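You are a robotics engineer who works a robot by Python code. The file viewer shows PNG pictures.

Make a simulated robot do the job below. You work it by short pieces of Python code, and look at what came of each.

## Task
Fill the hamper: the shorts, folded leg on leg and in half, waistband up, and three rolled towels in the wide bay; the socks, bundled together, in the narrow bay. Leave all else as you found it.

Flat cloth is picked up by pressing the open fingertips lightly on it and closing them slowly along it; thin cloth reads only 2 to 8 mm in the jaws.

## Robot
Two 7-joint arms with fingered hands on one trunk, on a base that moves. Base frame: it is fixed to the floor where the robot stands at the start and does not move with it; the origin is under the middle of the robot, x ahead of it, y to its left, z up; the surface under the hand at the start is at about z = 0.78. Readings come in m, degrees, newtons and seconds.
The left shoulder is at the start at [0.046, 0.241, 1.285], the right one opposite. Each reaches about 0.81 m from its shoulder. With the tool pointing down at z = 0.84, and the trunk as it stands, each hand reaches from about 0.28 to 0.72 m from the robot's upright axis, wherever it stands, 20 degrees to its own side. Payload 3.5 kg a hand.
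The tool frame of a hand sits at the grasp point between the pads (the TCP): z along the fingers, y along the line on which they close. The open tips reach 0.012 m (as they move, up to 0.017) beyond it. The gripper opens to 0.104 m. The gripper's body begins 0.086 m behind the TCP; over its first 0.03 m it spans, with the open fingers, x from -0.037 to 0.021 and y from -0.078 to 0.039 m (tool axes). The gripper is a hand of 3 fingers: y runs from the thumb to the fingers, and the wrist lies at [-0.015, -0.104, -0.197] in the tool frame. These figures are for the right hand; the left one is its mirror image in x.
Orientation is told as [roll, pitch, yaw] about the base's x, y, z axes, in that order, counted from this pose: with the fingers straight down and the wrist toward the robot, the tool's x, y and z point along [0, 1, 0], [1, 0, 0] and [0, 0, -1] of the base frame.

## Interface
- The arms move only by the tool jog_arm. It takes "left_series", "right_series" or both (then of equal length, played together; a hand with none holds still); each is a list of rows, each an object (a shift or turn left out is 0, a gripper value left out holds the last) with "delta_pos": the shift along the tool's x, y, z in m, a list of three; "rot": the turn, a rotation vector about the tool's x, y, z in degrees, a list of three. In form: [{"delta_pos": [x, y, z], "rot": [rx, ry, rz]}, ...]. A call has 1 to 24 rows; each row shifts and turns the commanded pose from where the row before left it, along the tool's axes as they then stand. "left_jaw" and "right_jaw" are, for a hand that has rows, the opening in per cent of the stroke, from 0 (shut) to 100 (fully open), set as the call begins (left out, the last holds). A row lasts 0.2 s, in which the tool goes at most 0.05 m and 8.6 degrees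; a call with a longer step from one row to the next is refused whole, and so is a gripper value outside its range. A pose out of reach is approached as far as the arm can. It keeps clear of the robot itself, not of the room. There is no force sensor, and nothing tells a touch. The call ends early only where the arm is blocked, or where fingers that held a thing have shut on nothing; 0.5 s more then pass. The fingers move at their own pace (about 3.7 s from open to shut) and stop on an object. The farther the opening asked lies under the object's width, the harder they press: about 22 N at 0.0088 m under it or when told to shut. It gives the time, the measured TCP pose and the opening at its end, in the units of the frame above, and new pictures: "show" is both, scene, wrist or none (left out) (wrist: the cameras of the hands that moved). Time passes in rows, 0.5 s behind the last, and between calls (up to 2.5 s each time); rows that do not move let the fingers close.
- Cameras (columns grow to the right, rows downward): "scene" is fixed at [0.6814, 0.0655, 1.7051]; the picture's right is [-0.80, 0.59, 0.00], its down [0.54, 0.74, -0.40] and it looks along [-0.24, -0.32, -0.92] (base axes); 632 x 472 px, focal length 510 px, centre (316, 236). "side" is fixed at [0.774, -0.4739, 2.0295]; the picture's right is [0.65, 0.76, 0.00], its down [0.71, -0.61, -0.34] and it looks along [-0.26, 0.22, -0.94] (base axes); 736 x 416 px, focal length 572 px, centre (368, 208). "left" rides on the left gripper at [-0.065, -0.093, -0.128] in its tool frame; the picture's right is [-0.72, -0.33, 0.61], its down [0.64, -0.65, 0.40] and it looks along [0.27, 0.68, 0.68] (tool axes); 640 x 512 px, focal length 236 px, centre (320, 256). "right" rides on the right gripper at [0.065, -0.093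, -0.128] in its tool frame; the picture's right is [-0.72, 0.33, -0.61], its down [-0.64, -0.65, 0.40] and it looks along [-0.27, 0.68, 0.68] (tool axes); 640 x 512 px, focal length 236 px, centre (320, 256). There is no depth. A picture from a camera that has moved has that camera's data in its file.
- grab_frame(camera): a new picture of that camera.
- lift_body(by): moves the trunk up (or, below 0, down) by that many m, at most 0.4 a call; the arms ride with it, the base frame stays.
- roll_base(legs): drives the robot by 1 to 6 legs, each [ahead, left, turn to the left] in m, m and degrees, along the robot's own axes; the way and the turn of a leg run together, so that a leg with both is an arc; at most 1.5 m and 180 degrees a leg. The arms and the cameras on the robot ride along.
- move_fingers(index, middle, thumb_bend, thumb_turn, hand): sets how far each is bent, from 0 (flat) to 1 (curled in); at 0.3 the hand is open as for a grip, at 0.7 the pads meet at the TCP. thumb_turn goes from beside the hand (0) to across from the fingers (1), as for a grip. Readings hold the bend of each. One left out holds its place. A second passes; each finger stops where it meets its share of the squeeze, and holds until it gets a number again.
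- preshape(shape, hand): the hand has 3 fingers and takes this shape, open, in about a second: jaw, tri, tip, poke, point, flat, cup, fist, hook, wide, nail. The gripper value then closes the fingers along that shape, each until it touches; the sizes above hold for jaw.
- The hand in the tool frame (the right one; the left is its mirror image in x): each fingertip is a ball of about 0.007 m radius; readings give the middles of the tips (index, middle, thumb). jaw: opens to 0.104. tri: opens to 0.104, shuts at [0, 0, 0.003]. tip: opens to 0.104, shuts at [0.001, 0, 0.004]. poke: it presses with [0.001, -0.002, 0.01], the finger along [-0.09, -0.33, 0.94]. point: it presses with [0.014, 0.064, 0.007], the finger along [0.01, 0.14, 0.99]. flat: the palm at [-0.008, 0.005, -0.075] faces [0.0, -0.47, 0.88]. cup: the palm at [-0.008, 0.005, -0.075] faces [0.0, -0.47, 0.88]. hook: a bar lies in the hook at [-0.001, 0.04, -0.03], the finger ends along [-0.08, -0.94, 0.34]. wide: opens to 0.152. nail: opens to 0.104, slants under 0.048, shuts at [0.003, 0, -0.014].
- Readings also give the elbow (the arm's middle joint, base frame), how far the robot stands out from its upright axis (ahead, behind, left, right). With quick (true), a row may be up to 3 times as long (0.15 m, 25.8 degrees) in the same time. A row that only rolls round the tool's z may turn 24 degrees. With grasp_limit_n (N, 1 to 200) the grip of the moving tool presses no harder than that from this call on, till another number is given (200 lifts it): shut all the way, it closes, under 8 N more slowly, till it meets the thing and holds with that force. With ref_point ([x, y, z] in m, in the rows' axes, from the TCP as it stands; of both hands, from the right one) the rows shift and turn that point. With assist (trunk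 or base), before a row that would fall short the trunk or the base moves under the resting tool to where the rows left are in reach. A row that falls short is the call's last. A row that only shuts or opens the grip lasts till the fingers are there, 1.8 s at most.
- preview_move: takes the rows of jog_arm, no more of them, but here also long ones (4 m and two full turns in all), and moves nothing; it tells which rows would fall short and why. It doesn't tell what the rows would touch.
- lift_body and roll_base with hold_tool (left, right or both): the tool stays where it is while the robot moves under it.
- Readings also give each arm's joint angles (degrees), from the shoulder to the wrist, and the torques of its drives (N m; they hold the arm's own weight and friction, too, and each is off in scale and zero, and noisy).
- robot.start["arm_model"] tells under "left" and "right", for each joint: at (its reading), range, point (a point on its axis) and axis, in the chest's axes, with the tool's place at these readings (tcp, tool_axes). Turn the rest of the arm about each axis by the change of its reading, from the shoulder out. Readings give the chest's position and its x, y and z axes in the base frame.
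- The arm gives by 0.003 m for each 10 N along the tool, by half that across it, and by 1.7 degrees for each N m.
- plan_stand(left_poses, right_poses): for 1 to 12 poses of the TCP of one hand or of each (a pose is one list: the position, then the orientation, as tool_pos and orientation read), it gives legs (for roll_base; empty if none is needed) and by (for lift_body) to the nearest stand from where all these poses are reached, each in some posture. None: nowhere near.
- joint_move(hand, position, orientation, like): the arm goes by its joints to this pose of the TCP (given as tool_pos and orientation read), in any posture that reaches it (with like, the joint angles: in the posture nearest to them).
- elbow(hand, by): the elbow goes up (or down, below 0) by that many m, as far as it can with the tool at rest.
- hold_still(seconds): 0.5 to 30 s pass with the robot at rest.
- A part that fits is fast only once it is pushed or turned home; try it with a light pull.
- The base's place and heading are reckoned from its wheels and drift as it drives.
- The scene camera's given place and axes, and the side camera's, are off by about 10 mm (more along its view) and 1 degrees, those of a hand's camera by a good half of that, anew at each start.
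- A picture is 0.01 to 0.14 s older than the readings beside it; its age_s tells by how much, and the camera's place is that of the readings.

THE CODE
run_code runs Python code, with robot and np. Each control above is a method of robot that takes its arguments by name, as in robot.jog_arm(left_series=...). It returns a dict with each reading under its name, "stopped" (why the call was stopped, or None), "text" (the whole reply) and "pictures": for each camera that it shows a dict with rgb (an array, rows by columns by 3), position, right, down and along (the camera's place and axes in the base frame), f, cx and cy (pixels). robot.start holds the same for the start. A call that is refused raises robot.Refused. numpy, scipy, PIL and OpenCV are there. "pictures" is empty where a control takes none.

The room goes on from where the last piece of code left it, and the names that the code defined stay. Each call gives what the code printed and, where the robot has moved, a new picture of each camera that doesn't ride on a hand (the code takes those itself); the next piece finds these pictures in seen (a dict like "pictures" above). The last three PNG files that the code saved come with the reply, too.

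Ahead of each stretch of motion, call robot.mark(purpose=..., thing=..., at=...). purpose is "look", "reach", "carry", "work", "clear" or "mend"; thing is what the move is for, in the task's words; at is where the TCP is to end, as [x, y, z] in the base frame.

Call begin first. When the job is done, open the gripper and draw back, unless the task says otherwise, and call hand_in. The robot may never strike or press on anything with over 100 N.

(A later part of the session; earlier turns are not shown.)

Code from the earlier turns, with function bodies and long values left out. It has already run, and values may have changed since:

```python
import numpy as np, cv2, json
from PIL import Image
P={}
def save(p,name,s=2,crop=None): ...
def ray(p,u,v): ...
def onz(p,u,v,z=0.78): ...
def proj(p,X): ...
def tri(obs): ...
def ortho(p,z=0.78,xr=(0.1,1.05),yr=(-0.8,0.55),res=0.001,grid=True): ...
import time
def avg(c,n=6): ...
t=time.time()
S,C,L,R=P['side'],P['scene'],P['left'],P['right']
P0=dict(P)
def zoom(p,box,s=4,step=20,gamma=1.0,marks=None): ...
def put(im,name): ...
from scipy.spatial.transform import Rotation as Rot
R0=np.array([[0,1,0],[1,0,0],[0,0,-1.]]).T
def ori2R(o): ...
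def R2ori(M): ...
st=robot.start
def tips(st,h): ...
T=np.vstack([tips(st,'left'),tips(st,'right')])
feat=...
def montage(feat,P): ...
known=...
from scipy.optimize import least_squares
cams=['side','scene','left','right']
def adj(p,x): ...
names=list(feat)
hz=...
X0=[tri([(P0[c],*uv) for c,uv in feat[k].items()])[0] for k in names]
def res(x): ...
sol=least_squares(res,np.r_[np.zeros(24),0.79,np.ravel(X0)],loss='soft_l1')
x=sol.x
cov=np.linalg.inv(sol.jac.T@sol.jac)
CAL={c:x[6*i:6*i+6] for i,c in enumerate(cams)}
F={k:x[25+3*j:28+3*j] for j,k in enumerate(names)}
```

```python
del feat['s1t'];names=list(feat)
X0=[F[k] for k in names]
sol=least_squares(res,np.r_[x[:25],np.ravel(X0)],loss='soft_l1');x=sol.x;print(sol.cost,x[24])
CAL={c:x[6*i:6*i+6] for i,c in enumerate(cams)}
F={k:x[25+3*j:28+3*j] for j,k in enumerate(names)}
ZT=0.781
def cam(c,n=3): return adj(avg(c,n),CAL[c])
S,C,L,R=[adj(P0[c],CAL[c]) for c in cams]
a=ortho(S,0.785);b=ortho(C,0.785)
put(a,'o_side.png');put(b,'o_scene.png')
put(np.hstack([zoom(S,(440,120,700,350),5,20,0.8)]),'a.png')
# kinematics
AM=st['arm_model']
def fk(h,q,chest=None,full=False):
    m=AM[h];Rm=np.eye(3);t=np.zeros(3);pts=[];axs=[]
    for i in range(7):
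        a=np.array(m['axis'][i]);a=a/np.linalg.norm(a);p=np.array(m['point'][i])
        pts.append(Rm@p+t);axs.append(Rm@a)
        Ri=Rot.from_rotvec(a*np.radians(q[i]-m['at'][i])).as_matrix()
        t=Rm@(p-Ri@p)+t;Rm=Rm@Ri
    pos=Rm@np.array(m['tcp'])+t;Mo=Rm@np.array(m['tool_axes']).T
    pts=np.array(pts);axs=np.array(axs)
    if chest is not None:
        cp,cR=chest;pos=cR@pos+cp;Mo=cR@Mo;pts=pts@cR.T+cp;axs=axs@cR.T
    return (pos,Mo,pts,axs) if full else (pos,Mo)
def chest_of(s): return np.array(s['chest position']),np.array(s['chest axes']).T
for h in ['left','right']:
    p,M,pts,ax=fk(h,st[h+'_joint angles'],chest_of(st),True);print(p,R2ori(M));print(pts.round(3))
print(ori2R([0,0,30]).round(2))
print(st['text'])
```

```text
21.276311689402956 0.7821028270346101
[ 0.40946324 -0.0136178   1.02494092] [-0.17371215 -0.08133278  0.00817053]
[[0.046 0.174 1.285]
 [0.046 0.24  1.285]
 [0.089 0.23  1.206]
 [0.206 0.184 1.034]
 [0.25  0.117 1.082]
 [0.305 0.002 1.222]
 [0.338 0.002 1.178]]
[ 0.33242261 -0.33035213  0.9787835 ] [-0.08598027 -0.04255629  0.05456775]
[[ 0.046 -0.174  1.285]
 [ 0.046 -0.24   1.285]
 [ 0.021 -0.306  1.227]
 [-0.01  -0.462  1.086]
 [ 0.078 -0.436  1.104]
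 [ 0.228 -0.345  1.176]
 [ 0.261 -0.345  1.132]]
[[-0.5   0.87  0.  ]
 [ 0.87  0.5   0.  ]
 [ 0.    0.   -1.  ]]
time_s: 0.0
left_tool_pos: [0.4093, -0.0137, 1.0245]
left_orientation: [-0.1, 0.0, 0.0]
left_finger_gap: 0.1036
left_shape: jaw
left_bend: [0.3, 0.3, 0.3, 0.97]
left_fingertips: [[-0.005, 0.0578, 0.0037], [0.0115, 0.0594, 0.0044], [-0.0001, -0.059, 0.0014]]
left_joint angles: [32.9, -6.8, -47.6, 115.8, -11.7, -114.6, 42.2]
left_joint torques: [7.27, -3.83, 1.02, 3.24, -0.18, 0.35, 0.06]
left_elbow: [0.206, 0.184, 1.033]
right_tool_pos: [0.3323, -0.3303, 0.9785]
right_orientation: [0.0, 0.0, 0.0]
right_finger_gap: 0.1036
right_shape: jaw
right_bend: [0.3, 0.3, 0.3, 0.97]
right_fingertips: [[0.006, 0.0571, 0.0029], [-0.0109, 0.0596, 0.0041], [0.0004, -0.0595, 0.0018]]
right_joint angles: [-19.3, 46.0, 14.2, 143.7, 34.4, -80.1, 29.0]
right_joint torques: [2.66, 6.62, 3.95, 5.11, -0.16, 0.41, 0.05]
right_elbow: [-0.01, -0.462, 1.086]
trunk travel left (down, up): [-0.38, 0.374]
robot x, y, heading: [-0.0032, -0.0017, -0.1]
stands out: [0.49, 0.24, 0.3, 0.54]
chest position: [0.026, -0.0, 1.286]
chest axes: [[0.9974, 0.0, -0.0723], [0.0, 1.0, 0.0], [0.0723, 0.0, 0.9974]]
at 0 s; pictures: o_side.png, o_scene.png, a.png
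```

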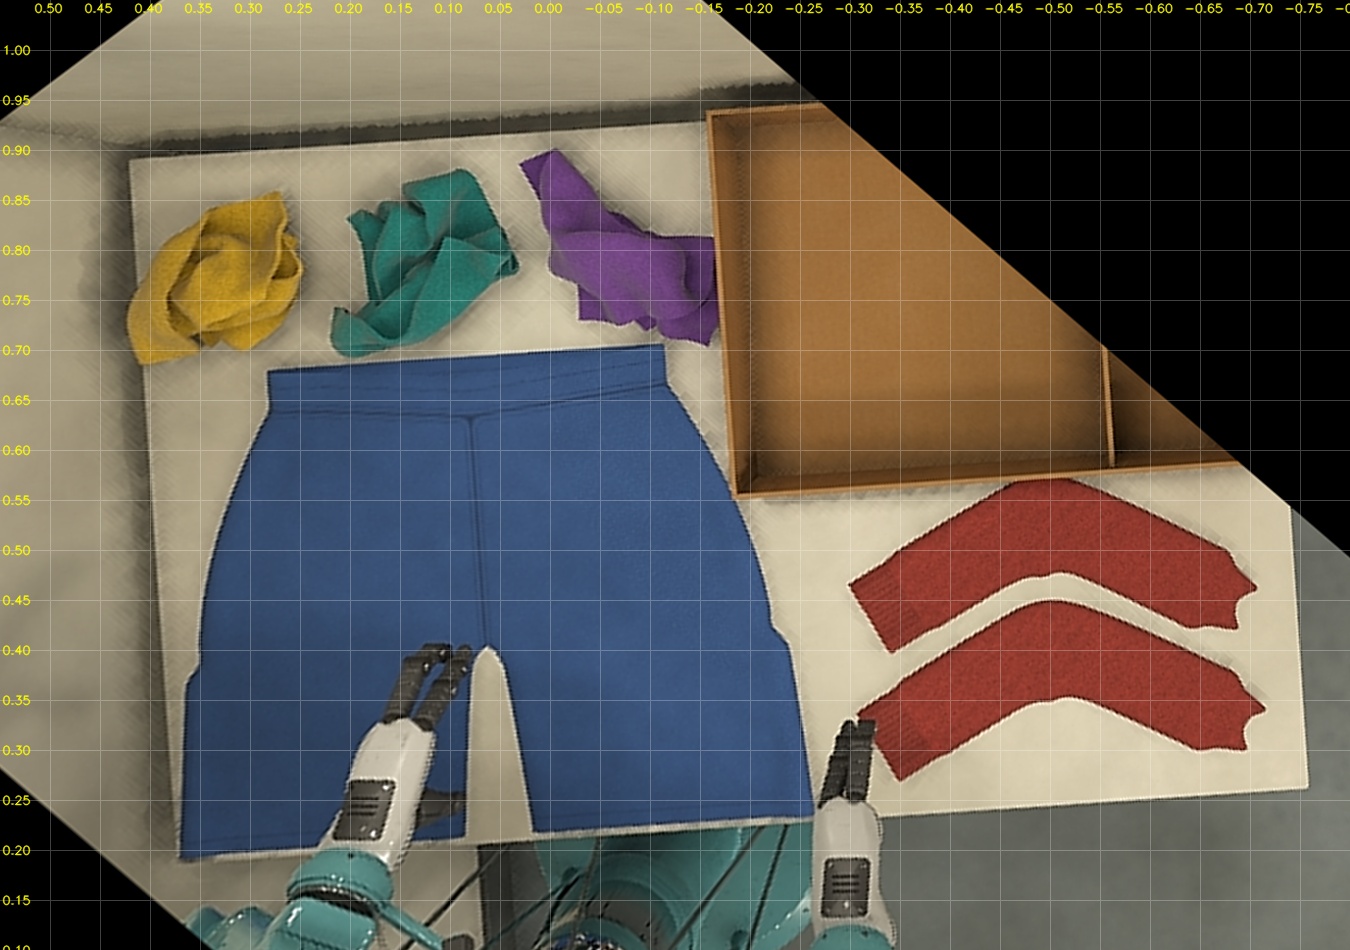

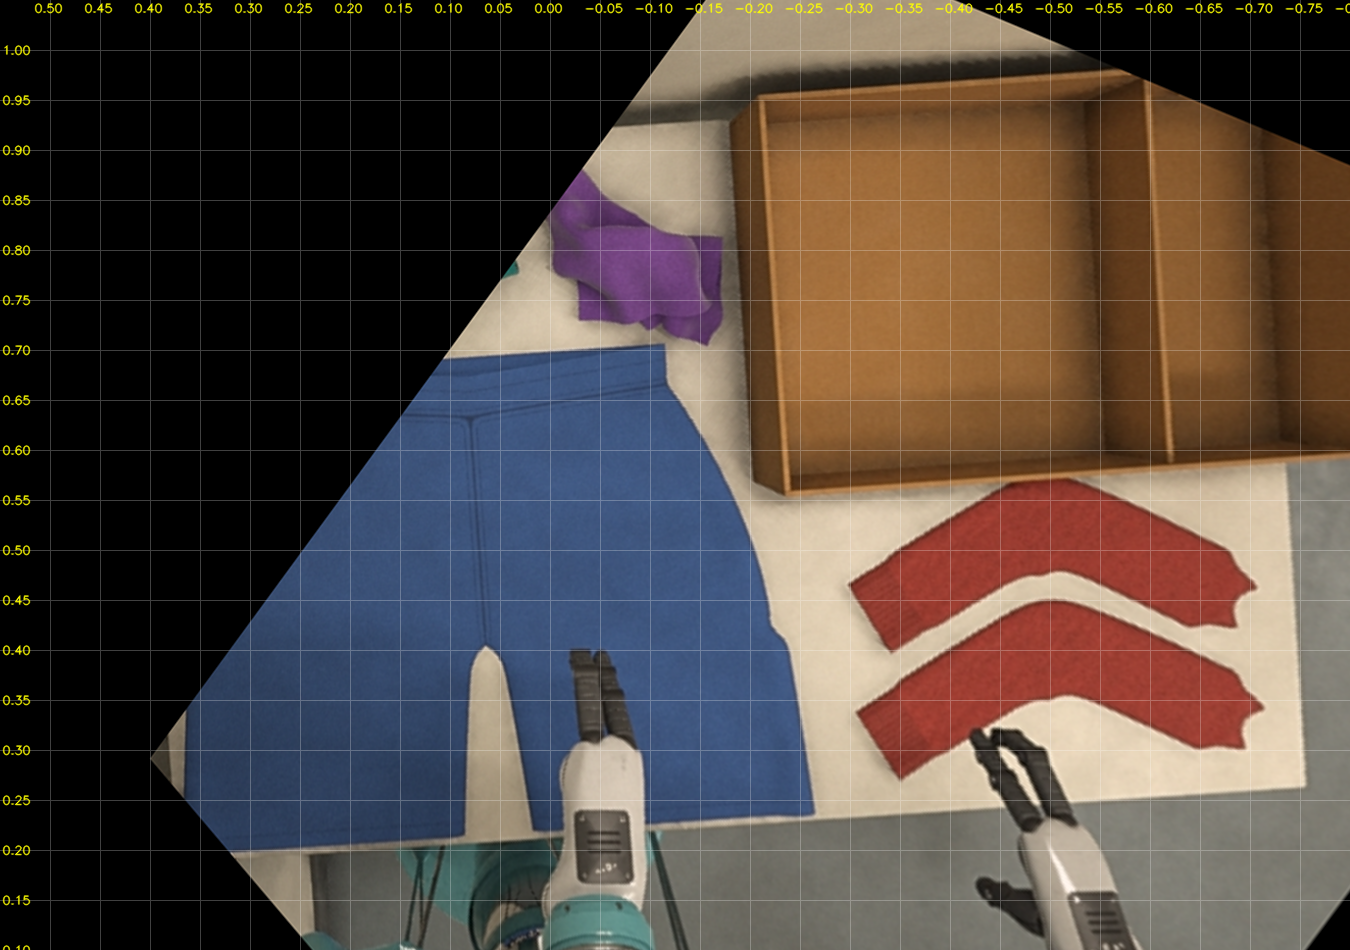

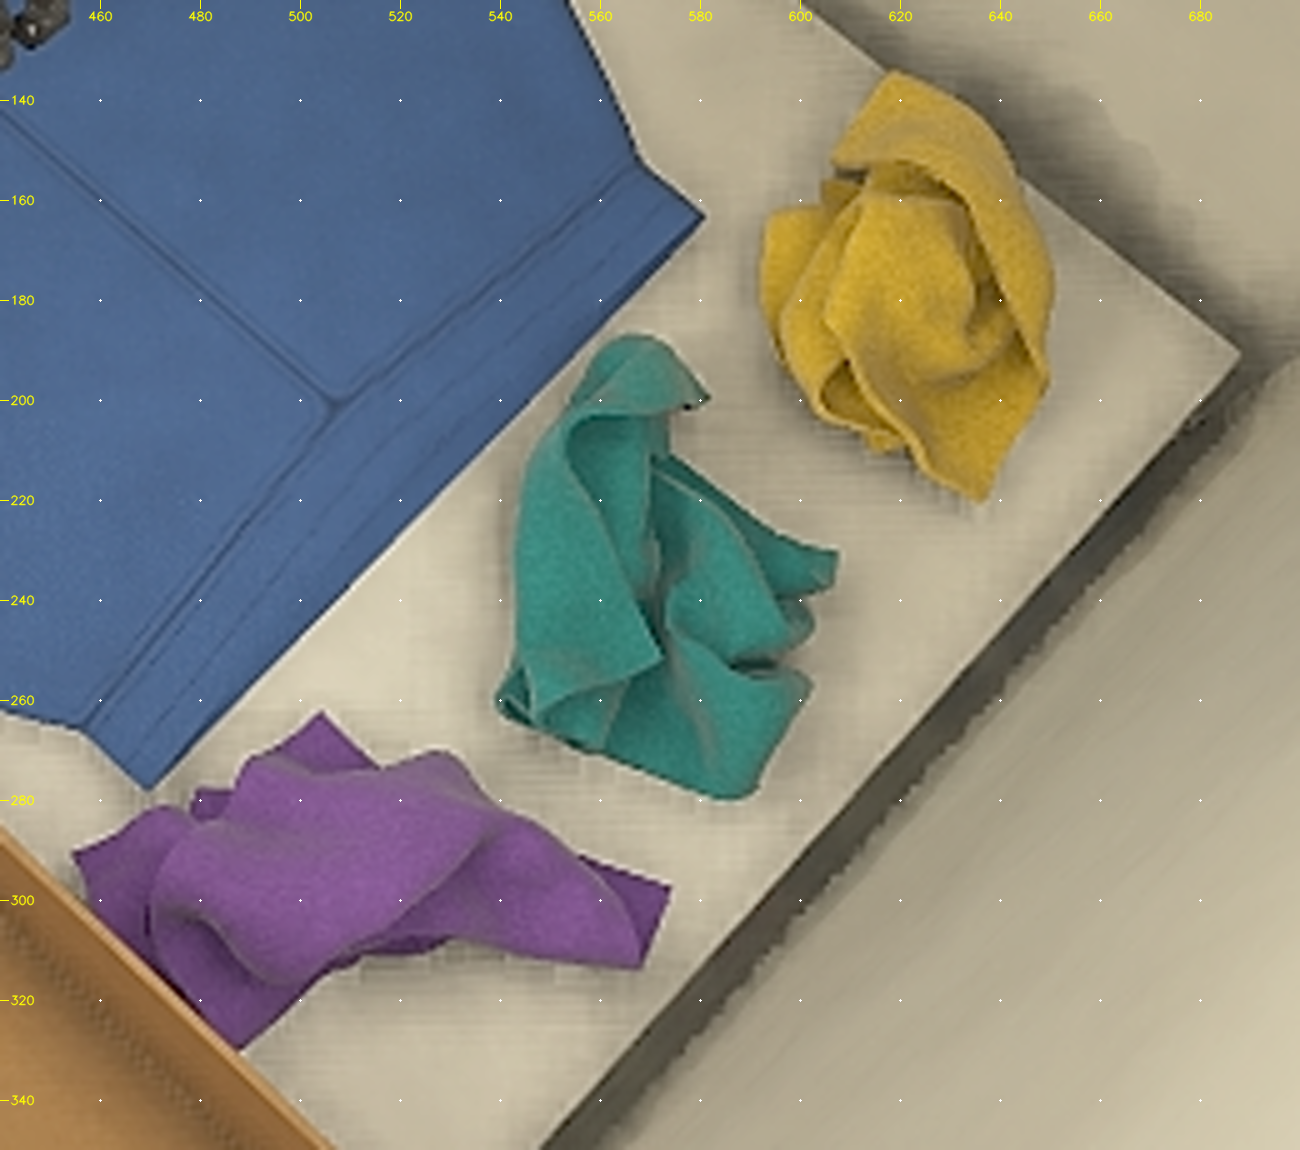

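```python
ST=st
def pose(h,s=None):
    s=s or ST
    return np.array(s[h+'_tool_pos'],float),ori2R(s[h+'_orientation'])
def rows_from(p0,M0,seq):
    rows=[]
    for p,M in seq:
        rows.append({'delta_pos':(M0.T@(np.array(p)-p0)).tolist(),'rot':Rot.from_matrix(M0.T@M).as_rotvec(degrees=True).tolist()})
        p0,M0=np.array(p,float),M
    return rows
def prev(h,wps):
    p0,M0=pose(h)
    r=robot.preview_move(**{h+'_series':rows_from(p0,M0,[(p,ori2R(o)) for p,o in wps])})
    return r
r=prev('left',[([0.25,0.30,0.9],[0,0,45]),([0.24,0.35,0.795],[0,0,60])]);print(r.keys());print(r['text'])
r=prev('right',[([0.6,0.2,0.9],[0,0,45]),([0.66,0.27,0.795],[0,0,60])]);print(r['text'])
r=robot.plan_stand(left_poses=[[0.24,0.35,0.795,0,0,45],[0.26,-0.25,0.80,0,0,-30]],right_poses=[[0.66,0.27,0.795,0,0,45],[0.69,-0.11,0.8,0,0,20]]);print(r['text'])
r=robot.plan_stand(right_poses=[[0.24,0.35,0.795,0,0,90],[0.26,-0.25,0.80,0,0,60]],left_poses=[[0.66,0.27,0.795,0,0,0],[0.69,-0.11,0.8,0,0,0]]);print(r['text'])
put(zoom(S,(200,0,480,180),4,20,0.7),'a.png')
put(zoom(C,(440,80,632,400),3,20,0.7),'b.png')
```

```text
dict_keys(['stopped', 'text', 'left hand would fall short', 'left fingertips at the last pose, as now bent (base frame)', 'pictures'])
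left hand would fall short: row 1 (row 1: joint 4 at its end (1 is at the shoulder); short by 0.135 m and 16.0 degrees; another posture of the arm reaches the last pose; with assist the robot looks for a place from which the rows are in reach)
left fingertips at the last pose, as now bent (base frame): [[0.275, 0.397, 0.792], [0.26, 0.407, 0.791], [0.211, 0.299, 0.793]]
right hand would fall short: row 1, 2 (row 1: the arm would meet the other arm; short by 0.25 m and 19.0 degrees; no clear posture reaches the last pose from here; it does with the base 0.071 m ahead and 0.071 to the left and the trunk moved by -0.3; with assist the robot looks for a place from which the rows are in reach)
right fingertips at the last pose, as now bent (base frame): [[0.683, 0.323, 0.791], [0.699, 0.316, 0.79], [0.63, 0.219, 0.793]]
legs: [[0.075, 0.0, 0.0], [0.0, 0.0, 90.0]]
by: -0.1
legs: None
by: None
at 0 s; pictures: scene, side, a.png, b.png
```

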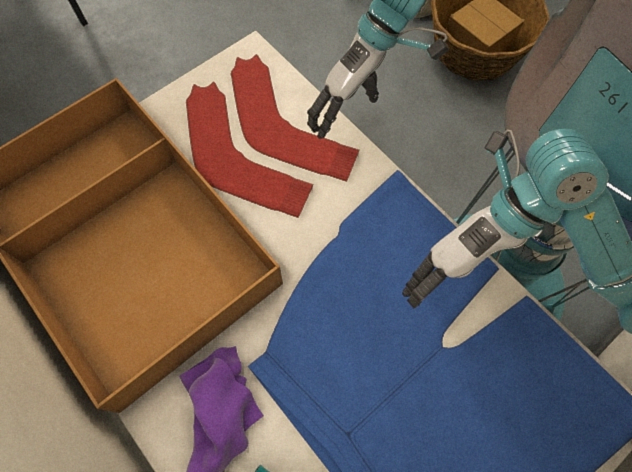

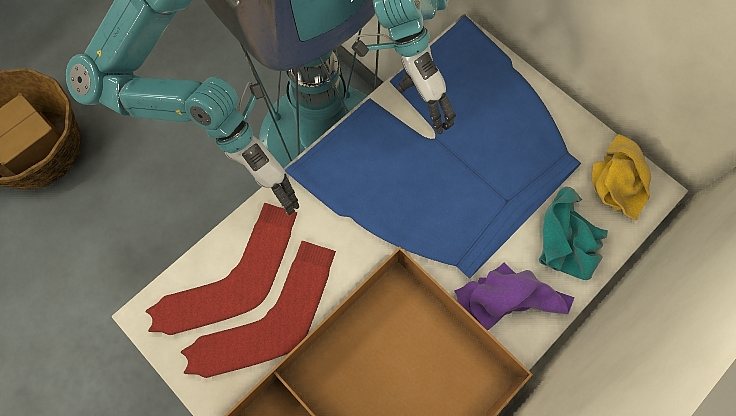

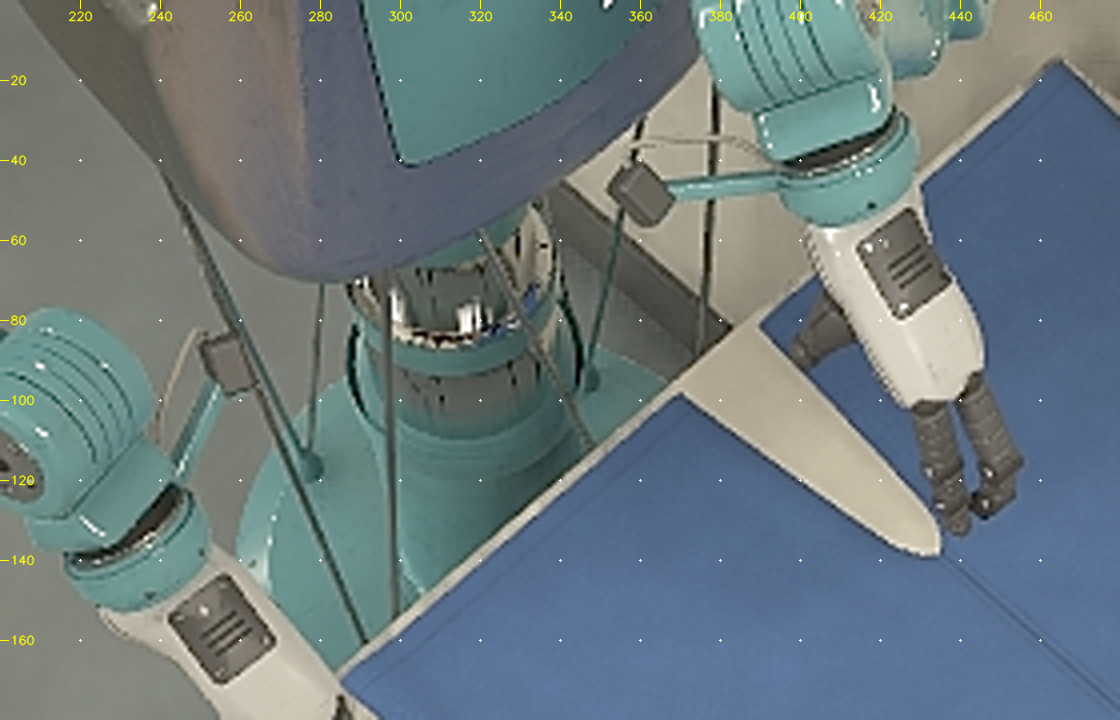

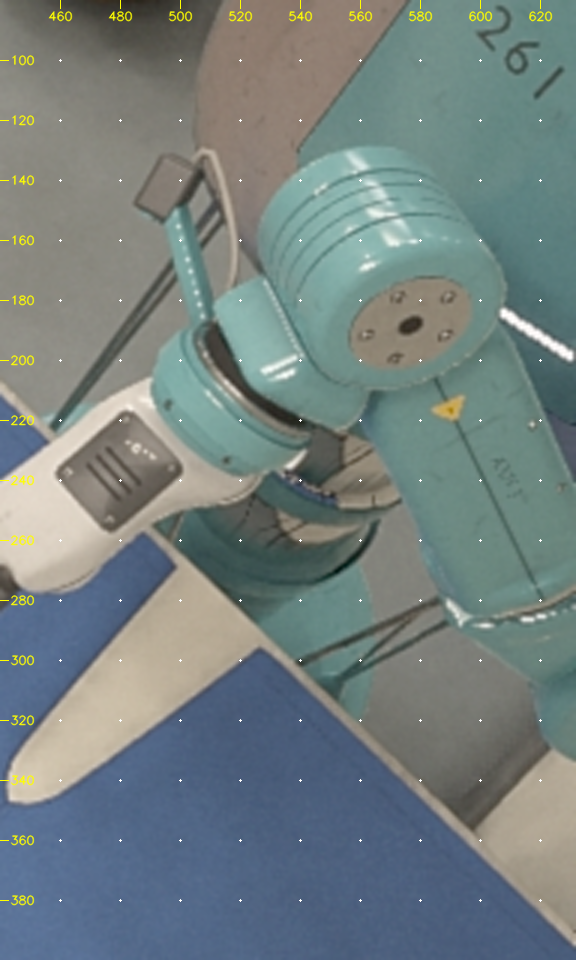

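```python
print('plate corner',tri([(S,301,42),(C,539,130)]))
for z in (0.06,0.1):
    print(z,onz(S,342,45,z).round(3),onz(S,383,81,z).round(3),onz(C,622,328,z).round(3),onz(C,598,356,z).round(3))
print('floor line',onz(S,338,52,0).round(3),onz(S,372,87,0).round(3),onz(C,615,320,0).round(3))
print('room corner',[onz(S,690,192,z).round(3) for z in (0.78,)])
print('cable foot',tri([(S,348,95),(C,551,309)]))
def ik(h,p,M,q0,chest,qpref=None,w=0.02,it=60):
    lo,hi=np.array(AM[h]['range']).T;q=np.array(q0,float)
    for i in range(it):
        pp,MM,pts,ax=fk(h,q,chest,True)
        e=np.r_[p-pp,0.2*Rot.from_matrix(M@MM.T).as_rotvec()]
        J=np.vstack([np.cross(ax,pp-pts).T,0.2*ax.T])
        if np.linalg.norm(e)<2e-4 and (qpref is None or i>12): break
        free=np.ones(7,bool)
        for k in range(3):
            Jf=J*free
            Ji=Jf.T@np.linalg.inv(Jf@Jf.T+1e-4*np.eye(6))
            dq=Ji@e
            if qpref is not None and i<it-10: dq+=free*((np.eye(7)-Ji@Jf)@(0.3*np.radians(qpref-q)))
            dq=np.degrees(dq);dq*=min(1,20/max(abs(dq).max(),1e-9))
            bad=((q+dq<lo)&(q<=lo+1e-6))|((q+dq>hi)&(q>=hi-1e-6))
            if not (bad&free).any(): break
            free&=~bad
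        q=np.clip(q+dq*free,lo,hi)
    pp,MM,pts,ax=fk(h,q,chest,True)
    return q,np.linalg.norm(p-pp)+0.2*Rot.from_matrix(M@MM.T).magnitude(),pts
def Rz(a): return Rot.from_euler('z',a,degrees=True).as_matrix()
def chest_at(bx,by,hd,dz):
    cp,cR=chest_of(st);return Rz(hd)@cp+np.array([bx,by,dz]),Rz(hd)@cR
QP={'left':np.array([20,35,-20,90,0,-30,0.]),'right':np.array([20,35,20,90,0,-30,0.])}
for stand,tests in [((0,-0.08,45,-0.12),[('left',[0.23,0.355,0.793],[0,0,y]) for y in (45,70,90,110)]+[('right',[0.655,0.265,0.793],[0,0,y]) for y in (45,70,90)]),
                    ((0.02,-0.45,45,-0.12),[('left',[0.27,-0.255,0.80],[0,0,y]) for y in (0,45,70,90)]+[('right',[0.68,-0.105,0.80],[0,0,y]) for y in (20,45,70,90)])]:
    ch=chest_at(*stand)
    for h,p,o in tests:
        q,e,pts=ik(h,np.array(p),ori2R(o),QP[h],ch,QP[h])
        print(stand,h,o,q.round(),round(e,4),'elbow',pts[3].round(2),'wrist',pts[5].round(2))
```

```text
plate corner (array([ 0.13013831, -0.09933275,  1.02730383]), [0.0017, 0.0017])
0.06 [-0.366  0.378  0.06 ] [-0.129  0.393  0.06 ] [-0.324  0.357  0.06 ] [-0.193  0.372  0.06 ]
0.1 [-0.343  0.36   0.1  ] [-0.111  0.375  0.1  ] [-0.3   0.35  0.1 ] [-0.172  0.364  0.1  ]
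floor line [-0.385  0.369  0.   ] [-0.165  0.367  0.   ] [-0.363  0.335  0.   ]
room corner [array([0.895, 0.425, 0.78 ])]
cable foot (array([-0.06071198,  0.16128274,  0.29356062]), [0.0012, 0.0012])
(0, -0.08, 45, -0.12) left [0, 0, 45] [ 16.   7. -22. 112.  -3. -86.  23.] 0.0 elbow [-0.09  0.2   0.88] wrist [0.15 0.29 0.99]
(0, -0.08, 45, -0.12) left [0, 0, 70] [ 14.  -8. -18. 108. -28. -91.  35.] 0.0 elbow [-0.05  0.14  0.88] wrist [0.18 0.26 0.99]
(0, -0.08, 45, -0.12) left [0, 0, 90] [ 17. -15. -17. 101. -43. -96.  51.] 0.0 elbow [-0.01  0.13  0.89] wrist [0.21 0.25 0.99]
(0, -0.08, 45, -0.12) left [0, 0, 110] [  22.  -18.  -17.   92.  -50. -104.   69.] 0.0 elbow [0.01 0.13 0.9 ] wrist [0.25 0.25 0.99]
(0, -0.08, 45, -0.12) right [0, 0, 45] [ 71.  -1.   7.  11.  -7. -41.  -0.] 0.0006 elbow [ 0.4  -0.01  1.07] wrist [0.59 0.18 0.99]
(0, -0.08, 45, -0.12) right [0, 0, 70] [ 74.   3.  11.   6.  15. -45. -41.] 0.0181 elbow [ 0.42 -0.02  1.09] wrist [0.62 0.15 0.99]
(0, -0.08, 45, -0.12) right [0, 0, 90] [ 73.   4.  15.  10.  22. -55. -65.] 0.0437 elbow [ 0.43 -0.03  1.08] wrist [0.63 0.14 1.  ]
(0.02, -0.45, 45, -0.12) left [0, 0, 0] [ 12.   5. -49. 123.   5. -87.   8.] 0.0 elbow [-0.08 -0.2   0.87] wrist [ 0.17 -0.24  1.  ]
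(0.02, -0.45, 45, -0.12) left [0, 0, 45] [ -7. -17. -48. 117. -43. -88.  30.] 0.0 elbow [-0.07 -0.35  0.88] wrist [ 0.19 -0.32  1.  ]
(0.02, -0.45, 45, -0.12) left [0, 0, 70] [ -6. -23. -50. 107. -58. -97.  54.] 0.0 elbow [-0.04 -0.37  0.9 ] wrist [ 0.22 -0.35  1.  ]
(0.02, -0.45, 45, -0.12) left [0, 0, 90] [   5.  -23.  -54.   98.  -55. -114.   76.] 0.0 elbow [-0.   -0.33  0.9 ] wrist [ 0.25 -0.36  1.  ]
(0.02, -0.45, 45, -0.12) right [0, 0, 20] [ 69.  -5.   2.  18. -26. -51.  38.] 0.0087 elbow [ 0.41 -0.37  1.06] wrist [ 0.58 -0.16  1.  ]
(0.02, -0.45, 45, -0.12) right [0, 0, 45] [ 72.  -1.   7.  11.  -7. -42.  -1.] 0.002 elbow [ 0.43 -0.38  1.08] wrist [ 0.62 -0.19  1.  ]
(0.02, -0.45, 45, -0.12) right [0, 0, 70] [ 73.   3.  11.   9.  14. -47. -41.] 0.0192 elbow [ 0.44 -0.4   1.08] wrist [ 0.64 -0.22  1.  ]
(0.02, -0.45, 45, -0.12) right [0, 0, 90] [ 74.   4.  15.  10.  22. -55. -65.] 0.0455 elbow [ 0.45 -0.4   1.09] wrist [ 0.66 -0.23  1.  ]
at 0 s; pictures: none, as the robot has not moved
```

```python
put(np.hstack([zoom(S,(325,30,405,110),8,10,0.7),zoom(C,(552,300,632,380),8,10,0.7)]),'a.png')
put(zoom(L,(0,150,320,512),3,20,0.9),'b.png')
put(zoom(S,(420,0,736,260),4,20,1.0),'c.png')
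```

```text
at 0 s; pictures: a.png, b.png, c.png
```

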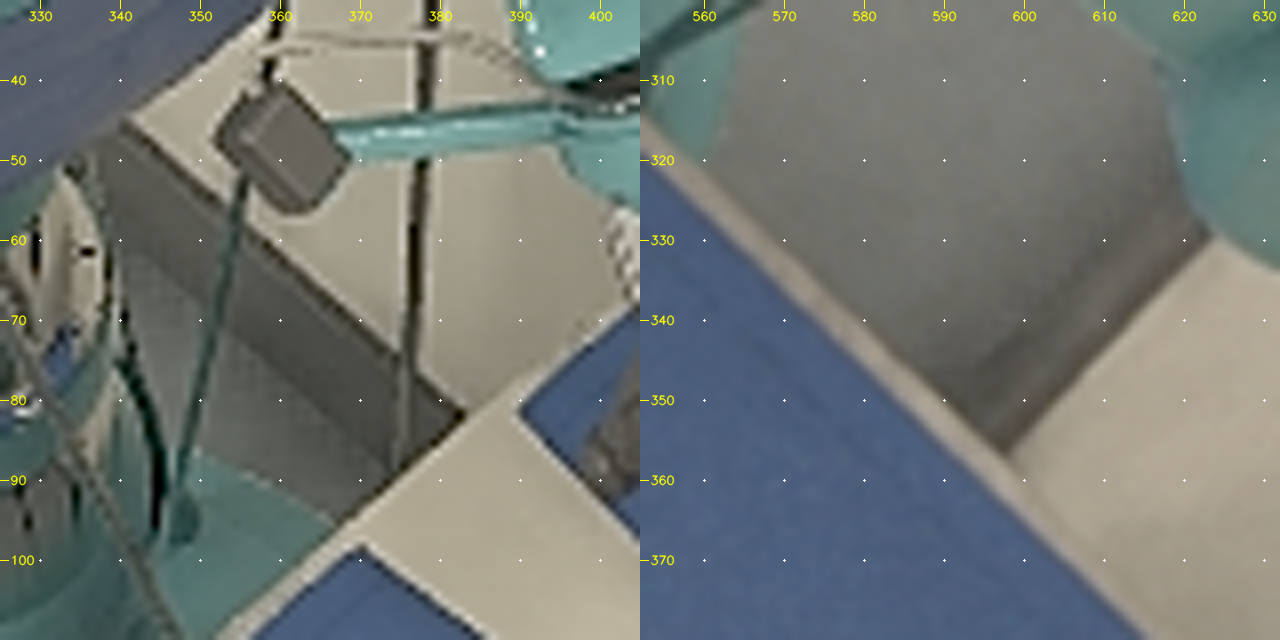

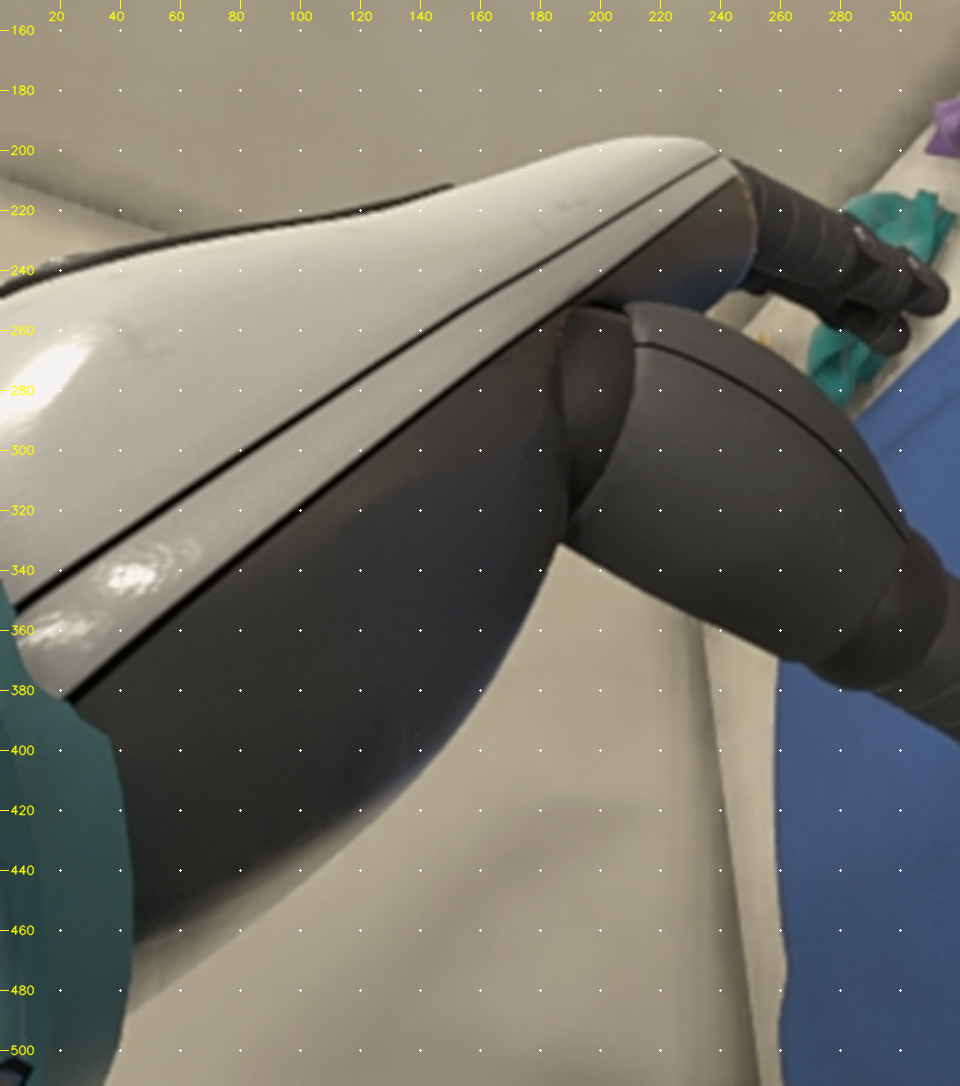

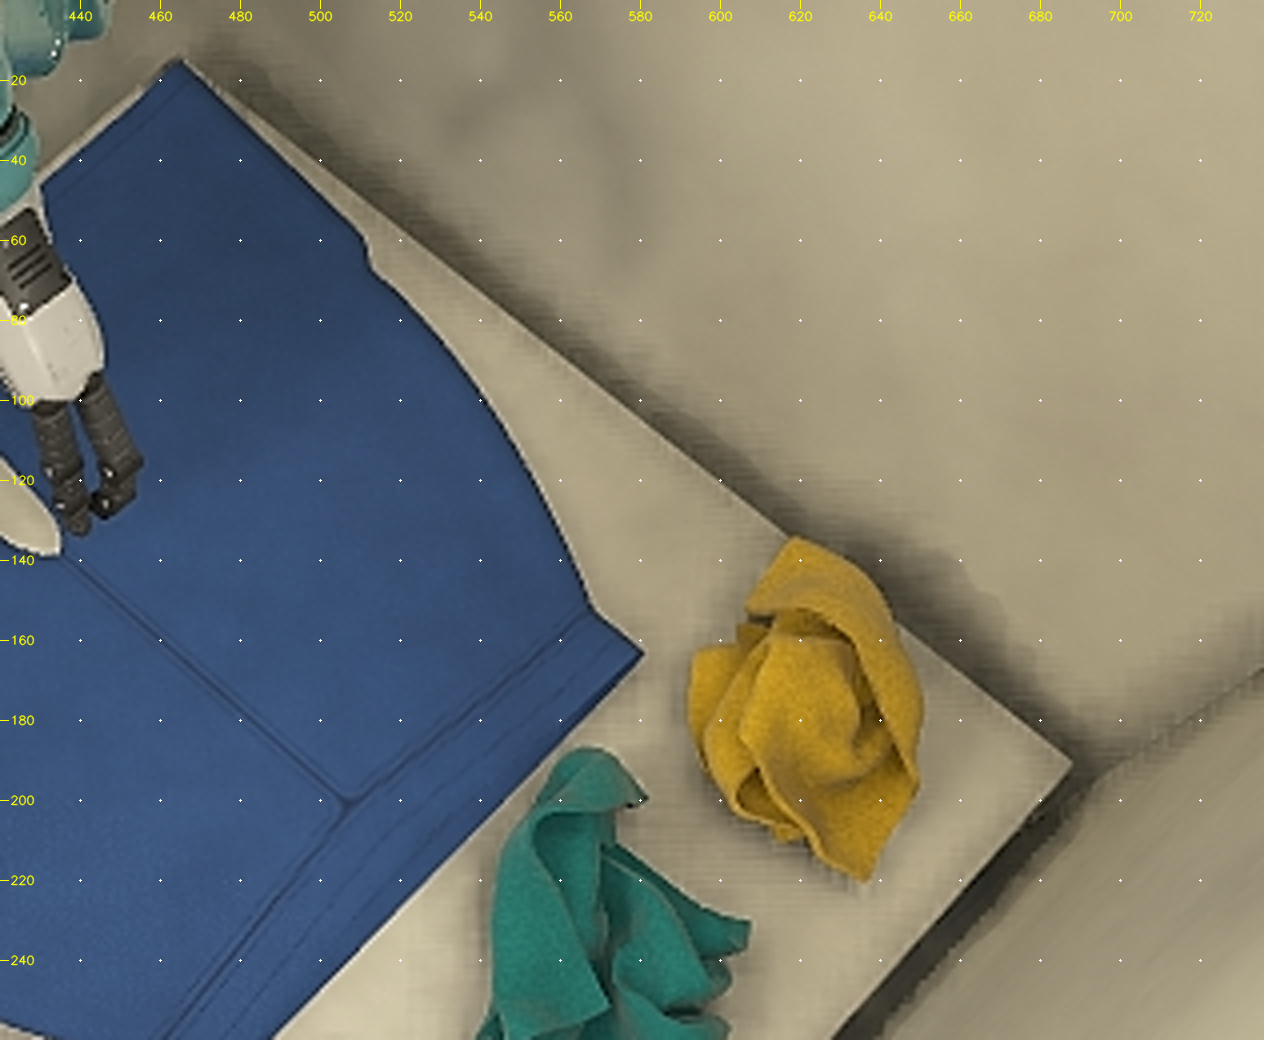

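```python
def xy_int(a,b):
    (o1,d1),(o2,d2)=ray(*a),ray(*b)
    t=np.linalg.solve(np.array([d1[:2],-d2[:2]]).T,(o2-o1)[:2]);return (o1+t[0]*d1)[:2]
for a in [(S,736,167),(S,705,188.5)]:
    for b in [(L,0,209),(L,60,229)]: print(xy_int(a,b).round(3))
TH=np.radians(3.6);RT=Rz(3.6)
for nm,pp in [('floor',[(S,339,58,0),(S,372,90,0),(C,593,345,0),(C,617,321,0)]),('top',[(S,341.5,45.5,.08),(S,383,81,.08),(C,623.5,330,.08),(C,598.5,357,.08)]),('table',[(S,688,191,ZT),(S,560,92,ZT),(S,112,317,ZT),(S,300,157,ZT),(C,256,31,ZT),(C,600,360,ZT)])]:
    print(nm,[(RT.T@onz(*a)).round(3)[:2].tolist() for a in pp])
print(RT.T@np.r_[xy_int((S,736,167),(L,0,209)),0])
for k in F: print(k,(RT.T@F[k]).round(3))
for k,uv in dict(hemLo=(465,14.5),waistL=(581,163),waistL2=(568,152)).items(): F[k]=onz(S,*uv,0.785);print(k,F[k].round(3),(RT.T@F[k]).round(3))
```

```text
[0.91  0.449]
[0.909 0.446]
[0.912 0.451]
[0.911 0.448]
floor [[-0.336, 0.375], [-0.131, 0.366], [-0.217, 0.363], [-0.344, 0.363]]
top [[-0.33, 0.387], [-0.096, 0.391], [-0.288, 0.379], [-0.158, 0.382]]
table [[0.915, 0.366], [0.536, 0.358], [0.215, -0.773], [0.215, -0.227], [0.214, -0.772], [0.209, 0.235]]
[0.93616116 0.39146746 0.        ]
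tablecorner [ 0.214 -0.773  0.781]
hemRo [ 0.22  -0.279  0.786]
hemRi [0.22  0.004 0.785]
hemLi [0.219 0.074 0.785]
crotch [0.408 0.039 0.784]
waistR [ 0.698 -0.157  0.788]
waistR2 [ 0.66  -0.156  0.787]
fly [0.634 0.041 0.786]
bNL [ 0.555 -0.239  0.88 ]
bFL [ 0.913 -0.238  0.879]
s1a [ 0.248 -0.366  0.786]
s1b [ 0.316 -0.326  0.785]
s2a [ 0.376 -0.365  0.786]
s2b [ 0.445 -0.326  0.785]
bNLb [ 0.555 -0.239  0.783]
hemLo [0.191 0.371 0.785] [0.213 0.359 0.785]
waistL [0.678 0.283 0.785] [0.695 0.24  0.785]
waistL2 [0.639 0.281 0.785] [0.655 0.241 0.785]
at 0 s; pictures: none, as the robot has not moved
```

```python
def O(roll,pitch,yaw): return ori2R([roll,pitch,yaw])
# table frame <-> told base frame (DR: odometry drift, world = DR(told))
DR=np.zeros(3)
def t2b(p,M=None):
    Rd=Rz(DR[2]);pb=Rd.T@(RT@np.array(p,float)-np.r_[DR[:2],0])
    return pb if M is None else (pb,Rd.T@RT@M)
def b2t(p,M=None):
    Rd=Rz(DR[2]);pt=RT.T@(Rd@np.array(p,float)+np.r_[DR[:2],0])
    return pt if M is None else (pt,RT.T@Rd@M)
def tpose(h): return b2t(*pose(h))
def stand_now():
    x,y,hd=ST['robot x, y, heading'];p=b2t([x,y,0]);return p[0],p[1],hd+DR[2]-3.6,ST['chest position'][2]-1.286
def hyp(stand,p,M):
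    u,v,hd,dz=stand;u0,v0,h0,dz0=stand_now()
    Rr=Rz(h0-hd)
    return Rr@(np.array(p,float)-[u,v,dz])+[u0,v0,dz0],Rr@M
def prev2(stand=None,**seqs):
    kw={}
    for h,seq in seqs.items():
        s=[(hyp(stand[i] if isinstance(stand,list) else stand,p,M) if stand else (np.array(p,float),M)) for i,(p,M) in enumerate(seq)]
        kw[h+'_series']=rows_from(*tpose(h),s)
    return robot.preview_move(**kw)['text']
print(stand_now())
def ikT(h,stand,p,M):
    q,e,pts=ik(h,np.array(p,float),M,QP[h],chest_at(*stand),QP[h]);return q.round(),round(e,4),pts[3].round(2),pts[5].round(2)
A=(0.02,-0.03,42,-0.12)
Ls=[([0.28,0.25,0.88],O(0,0,60)),([0.25,0.322,0.793],O(0,0,80)),([0.25,0.223,0.93],O(0,0,70)),([0.25,0.12,0.98],O(0,0,60))]
Rs=[([0.6,0.12,0.88],O(0,0,45)),([0.665,0.215,0.793],O(0,0,55)),([0.665,0.152,0.89],O(0,0,55)),([0.665,0.09,0.92],O(0,-10,55))]
print(prev2(A,left=Ls,right=Rs))
for h,s in (('left',Ls),('right',Rs)):
    for p,M in s: print(h,ikT(h,A,p,M))
for B in [(0.02,-0.5,60,-0.12),(0.0,-0.42,42,-0.12),(0.02,-0.45,52,-0.12)]:
    Ls2=[([0.25,-0.03,0.98],O(0,0,60)),([0.25,-0.17,0.92],O(0,-10,55)),([0.25,-0.25,0.81],O(0,-20,50))]
    Rs2=[([0.665,-0.03,0.92],O(0,-10,55)),([0.665,-0.09,0.88],O(0,-10,50)),([0.665,-0.135,0.81],O(0,-10,45))]
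    print(B,prev2(B,left=Ls2,right=Rs2))
    for h,s in (('left',Ls2),('right',Rs2)):
        for p,M in s: print(h,ikT(h,B,p,M))
print('basket',RT.T@onz(S,80,130,0.3),RT.T@onz(C,490,75,0.1))
```

```text
(np.float64(-0.003300429414170302), np.float64(-0.001495715775834259), np.float64(-3.7), 0.0)
left hand would fall short: row 1, 3, 4 (row 1: the arm would meet the robot's body; short by 0.042 m and 13.0 degrees; the last pose is in reach with the trunk moved by -0.05 m; with assist the robot looks for a place from which the rows are in reach)
left fingertips at the last pose, as now bent (base frame): [[0.325, -0.032, 1.097], [0.321, -0.016, 1.096], [0.212, -0.063, 1.098]]
right fingertips at the last pose, as now bent (base frame): [[0.611, -0.326, 1.047], [0.616, -0.343, 1.046], [0.5, -0.358, 1.028]]
left (array([   8.,  -22.,  -37.,  122.,  -47., -106.,   28.]), np.float64(0.0), array([0.01, 0.11, 0.89]), array([0.21, 0.17, 1.08]))
left (array([  4., -17., -25., 113., -48., -95.,  46.]), np.float64(0.0), array([-0.02,  0.12,  0.88]), array([0.22, 0.22, 0.99]))
left (array([   7.,  -23.,  -47.,  129.,  -59., -115.,   33.]), np.float64(0.0223), array([0.01, 0.1 , 0.9 ]), array([0.19, 0.13, 1.11]))
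left (array([   0.,  -23.,  -69.,  133.,  -66., -115.,   35.]), np.float64(0.0696), array([-0.02,  0.07,  0.9 ]), array([0.14, 0.04, 1.13]))
right (array([ 30.,  16.,  -3., 106.,  17., -94.,   5.]), np.float64(0.0), array([ 0.39, -0.14,  0.92]), array([0.54, 0.04, 1.08]))
right (array([ 46.,   6.,  -1.,  60.,  15., -66., -17.]), np.float64(0.0), array([ 0.4 , -0.05,  0.96]), array([0.62, 0.12, 0.99]))
right (array([ 44.,  17.,  -2.,  83.,  25., -86., -11.]), np.float64(0.0), array([ 0.43, -0.1 ,  0.96]), array([0.62, 0.06, 1.09]))
right (array([ 32.,  31.,   1., 100.,  39., -80.,  -6.]), np.float64(0.0), array([ 0.43, -0.2 ,  0.95]), array([ 0.6 , -0.03,  1.1 ]))
(0.02, -0.5, 60, -0.12) left hand would fall short: row 3 (row 3: the arm would meet the robot's body; short by 0.078 m and 7.0 degrees; the last pose is in reach with the trunk moved by 0.1 m; with assist the robot looks for a place from which the rows are in reach)
left fingertips at the last pose, as now bent (base frame): [[0.382, -0.092, 0.947], [0.386, -0.076, 0.947], [0.274, -0.067, 0.908]]
right fingertips at the last pose, as now bent (base frame): [[0.692, -0.388, 0.937], [0.689, -0.405, 0.936], [0.579, -0.364, 0.918]]
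left (array([  47.,  -13.,  -25.,  100.,  -10., -111.,   23.]), np.float64(0.0), array([ 0.01, -0.19,  0.97]), array([ 0.18, -0.11,  1.18]))
left (array([ 14., -21., -43., 121., -36., -98.,  19.]), np.float64(0.0), array([-0.02, -0.35,  0.9 ]), array([ 0.16, -0.27,  1.1 ]))
left (array([-13., -12., -52., 115., -52., -62.,  33.]), np.float64(0.0), array([-0.13, -0.44,  0.88]), array([ 0.13, -0.37,  0.96]))
right (array([ 65.,   7.,   6.,  46.,   2., -60.,  -5.]), np.float64(0.0), array([ 0.42, -0.36,  1.04]), array([ 0.6 , -0.15,  1.1 ]))
right (array([ 49.,  11.,   5.,  67.,   4., -66.,   1.]), np.float64(0.0), array([ 0.42, -0.41,  0.98]), array([ 0.59, -0.2 ,  1.06]))
right (array([ 38.,  11.,   7.,  72.,   2., -60.,   5.]), np.float64(0.0002), array([ 0.4 , -0.45,  0.93]), array([ 0.58, -0.24,  0.99]))
(0.0, -0.42, 42, -0.12) left hand would fall short: row 1, 2, 3 (row 1: the arm would meet the robot's body; short by 0.137 m and 15.0 degrees; the last pose is in reach with the trunk moved by 0.15 m; with assist the robot looks for a place from which the rows are in reach)
left fingertips at the last pose, as now bent (base frame): [[0.352, -0.041, 0.947], [0.351, -0.024, 0.946], [0.242, -0.051, 0.908]]
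right fingertips at the last pose, as now bent (base frame): [[0.739, -0.227, 0.937], [0.741, -0.244, 0.936], [0.624, -0.239, 0.918]]
left (array([  30.,  -23.,  -16.,  124.,  -40., -115.,    8.]), np.float64(0.0138), array([ 0.06, -0.21,  0.93]), array([ 0.18, -0.12,  1.17]))
left (array([   1.,  -23.,  -48.,  129.,  -57., -100.,   24.]), np.float64(0.0), array([-0.03, -0.31,  0.89]), array([ 0.16, -0.27,  1.1 ]))
left (array([-15., -11., -60., 114., -69., -77.,  53.]), np.float64(0.0), array([-0.13, -0.32,  0.88]), array([ 0.13, -0.37,  0.96]))
right (array([ 82.,  -5.,   9.,  11.,   1., -43., -15.]), np.float64(0.0017), array([ 0.4 , -0.35,  1.13]), array([ 0.6 , -0.15,  1.1 ]))
right (array([ 58.,  -1.,   0.,  52.,   6., -59.,  -9.]), np.float64(0.0), array([ 0.38, -0.39,  1.01]), array([ 0.59, -0.2 ,  1.06]))
right (array([ 46.,   2.,   0.,  59.,   5., -54.,  -5.]), np.float64(0.0), array([ 0.37, -0.42,  0.96]), array([ 0.58, -0.24,  0.99]))
(0.02, -0.45, 52, -0.12) left hand would fall short: row 1, 2, 3 (row 1: the arm would meet the robot's body; short by 0.099 m and 6.0 degrees; the last pose is in reach with the trunk moved by 0.15 m; with assist the robot looks for a place from which the rows are in reach)
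left fingertips at the last pose, as now bent (base frame): [[0.351, -0.068, 0.947], [0.353, -0.051, 0.946], [0.241, -0.058, 0.908]]
right fingertips at the last pose, as now bent (base frame): [[0.7, -0.318, 0.937], [0.699, -0.335, 0.936], [0.584, -0.31, 0.918]]
left (array([  36.,  -23.,  -17.,  115.,  -31., -115.,    9.]), np.float64(0.0011), array([ 0.06, -0.21,  0.95]), array([ 0.18, -0.11,  1.18]))
left (array([  4., -22., -48., 128., -48., -99.,  20.]), np.float64(0.0), array([-0.02, -0.33,  0.89]), array([ 0.16, -0.27,  1.1 ]))
left (array([-17., -10., -58., 116., -63., -68.,  44.]), np.float64(0.0), array([-0.14, -0.38,  0.89]), array([ 0.13, -0.37,  0.96]))
right (array([ 63.,   2.,   3.,  49.,   4., -62.,  -7.]), np.float64(0.0), array([ 0.42, -0.35,  1.03]), array([ 0.6 , -0.15,  1.1 ]))
right (array([ 49.,   7.,   1.,  68.,   6., -66.,  -2.]), np.float64(0.0), array([ 0.41, -0.4 ,  0.97]), array([ 0.59, -0.2 ,  1.06]))
right (array([ 38.,   8.,   3.,  73.,   4., -60.,   2.]), np.float64(0.0002), array([ 0.39, -0.44,  0.93]), array([ 0.58, -0.24,  0.99]))
basket [-0.57768577 -0.57874569  0.3       ] [-0.70181992 -0.58565083  0.1       ]
at 0 s; pictures: scene, side
```

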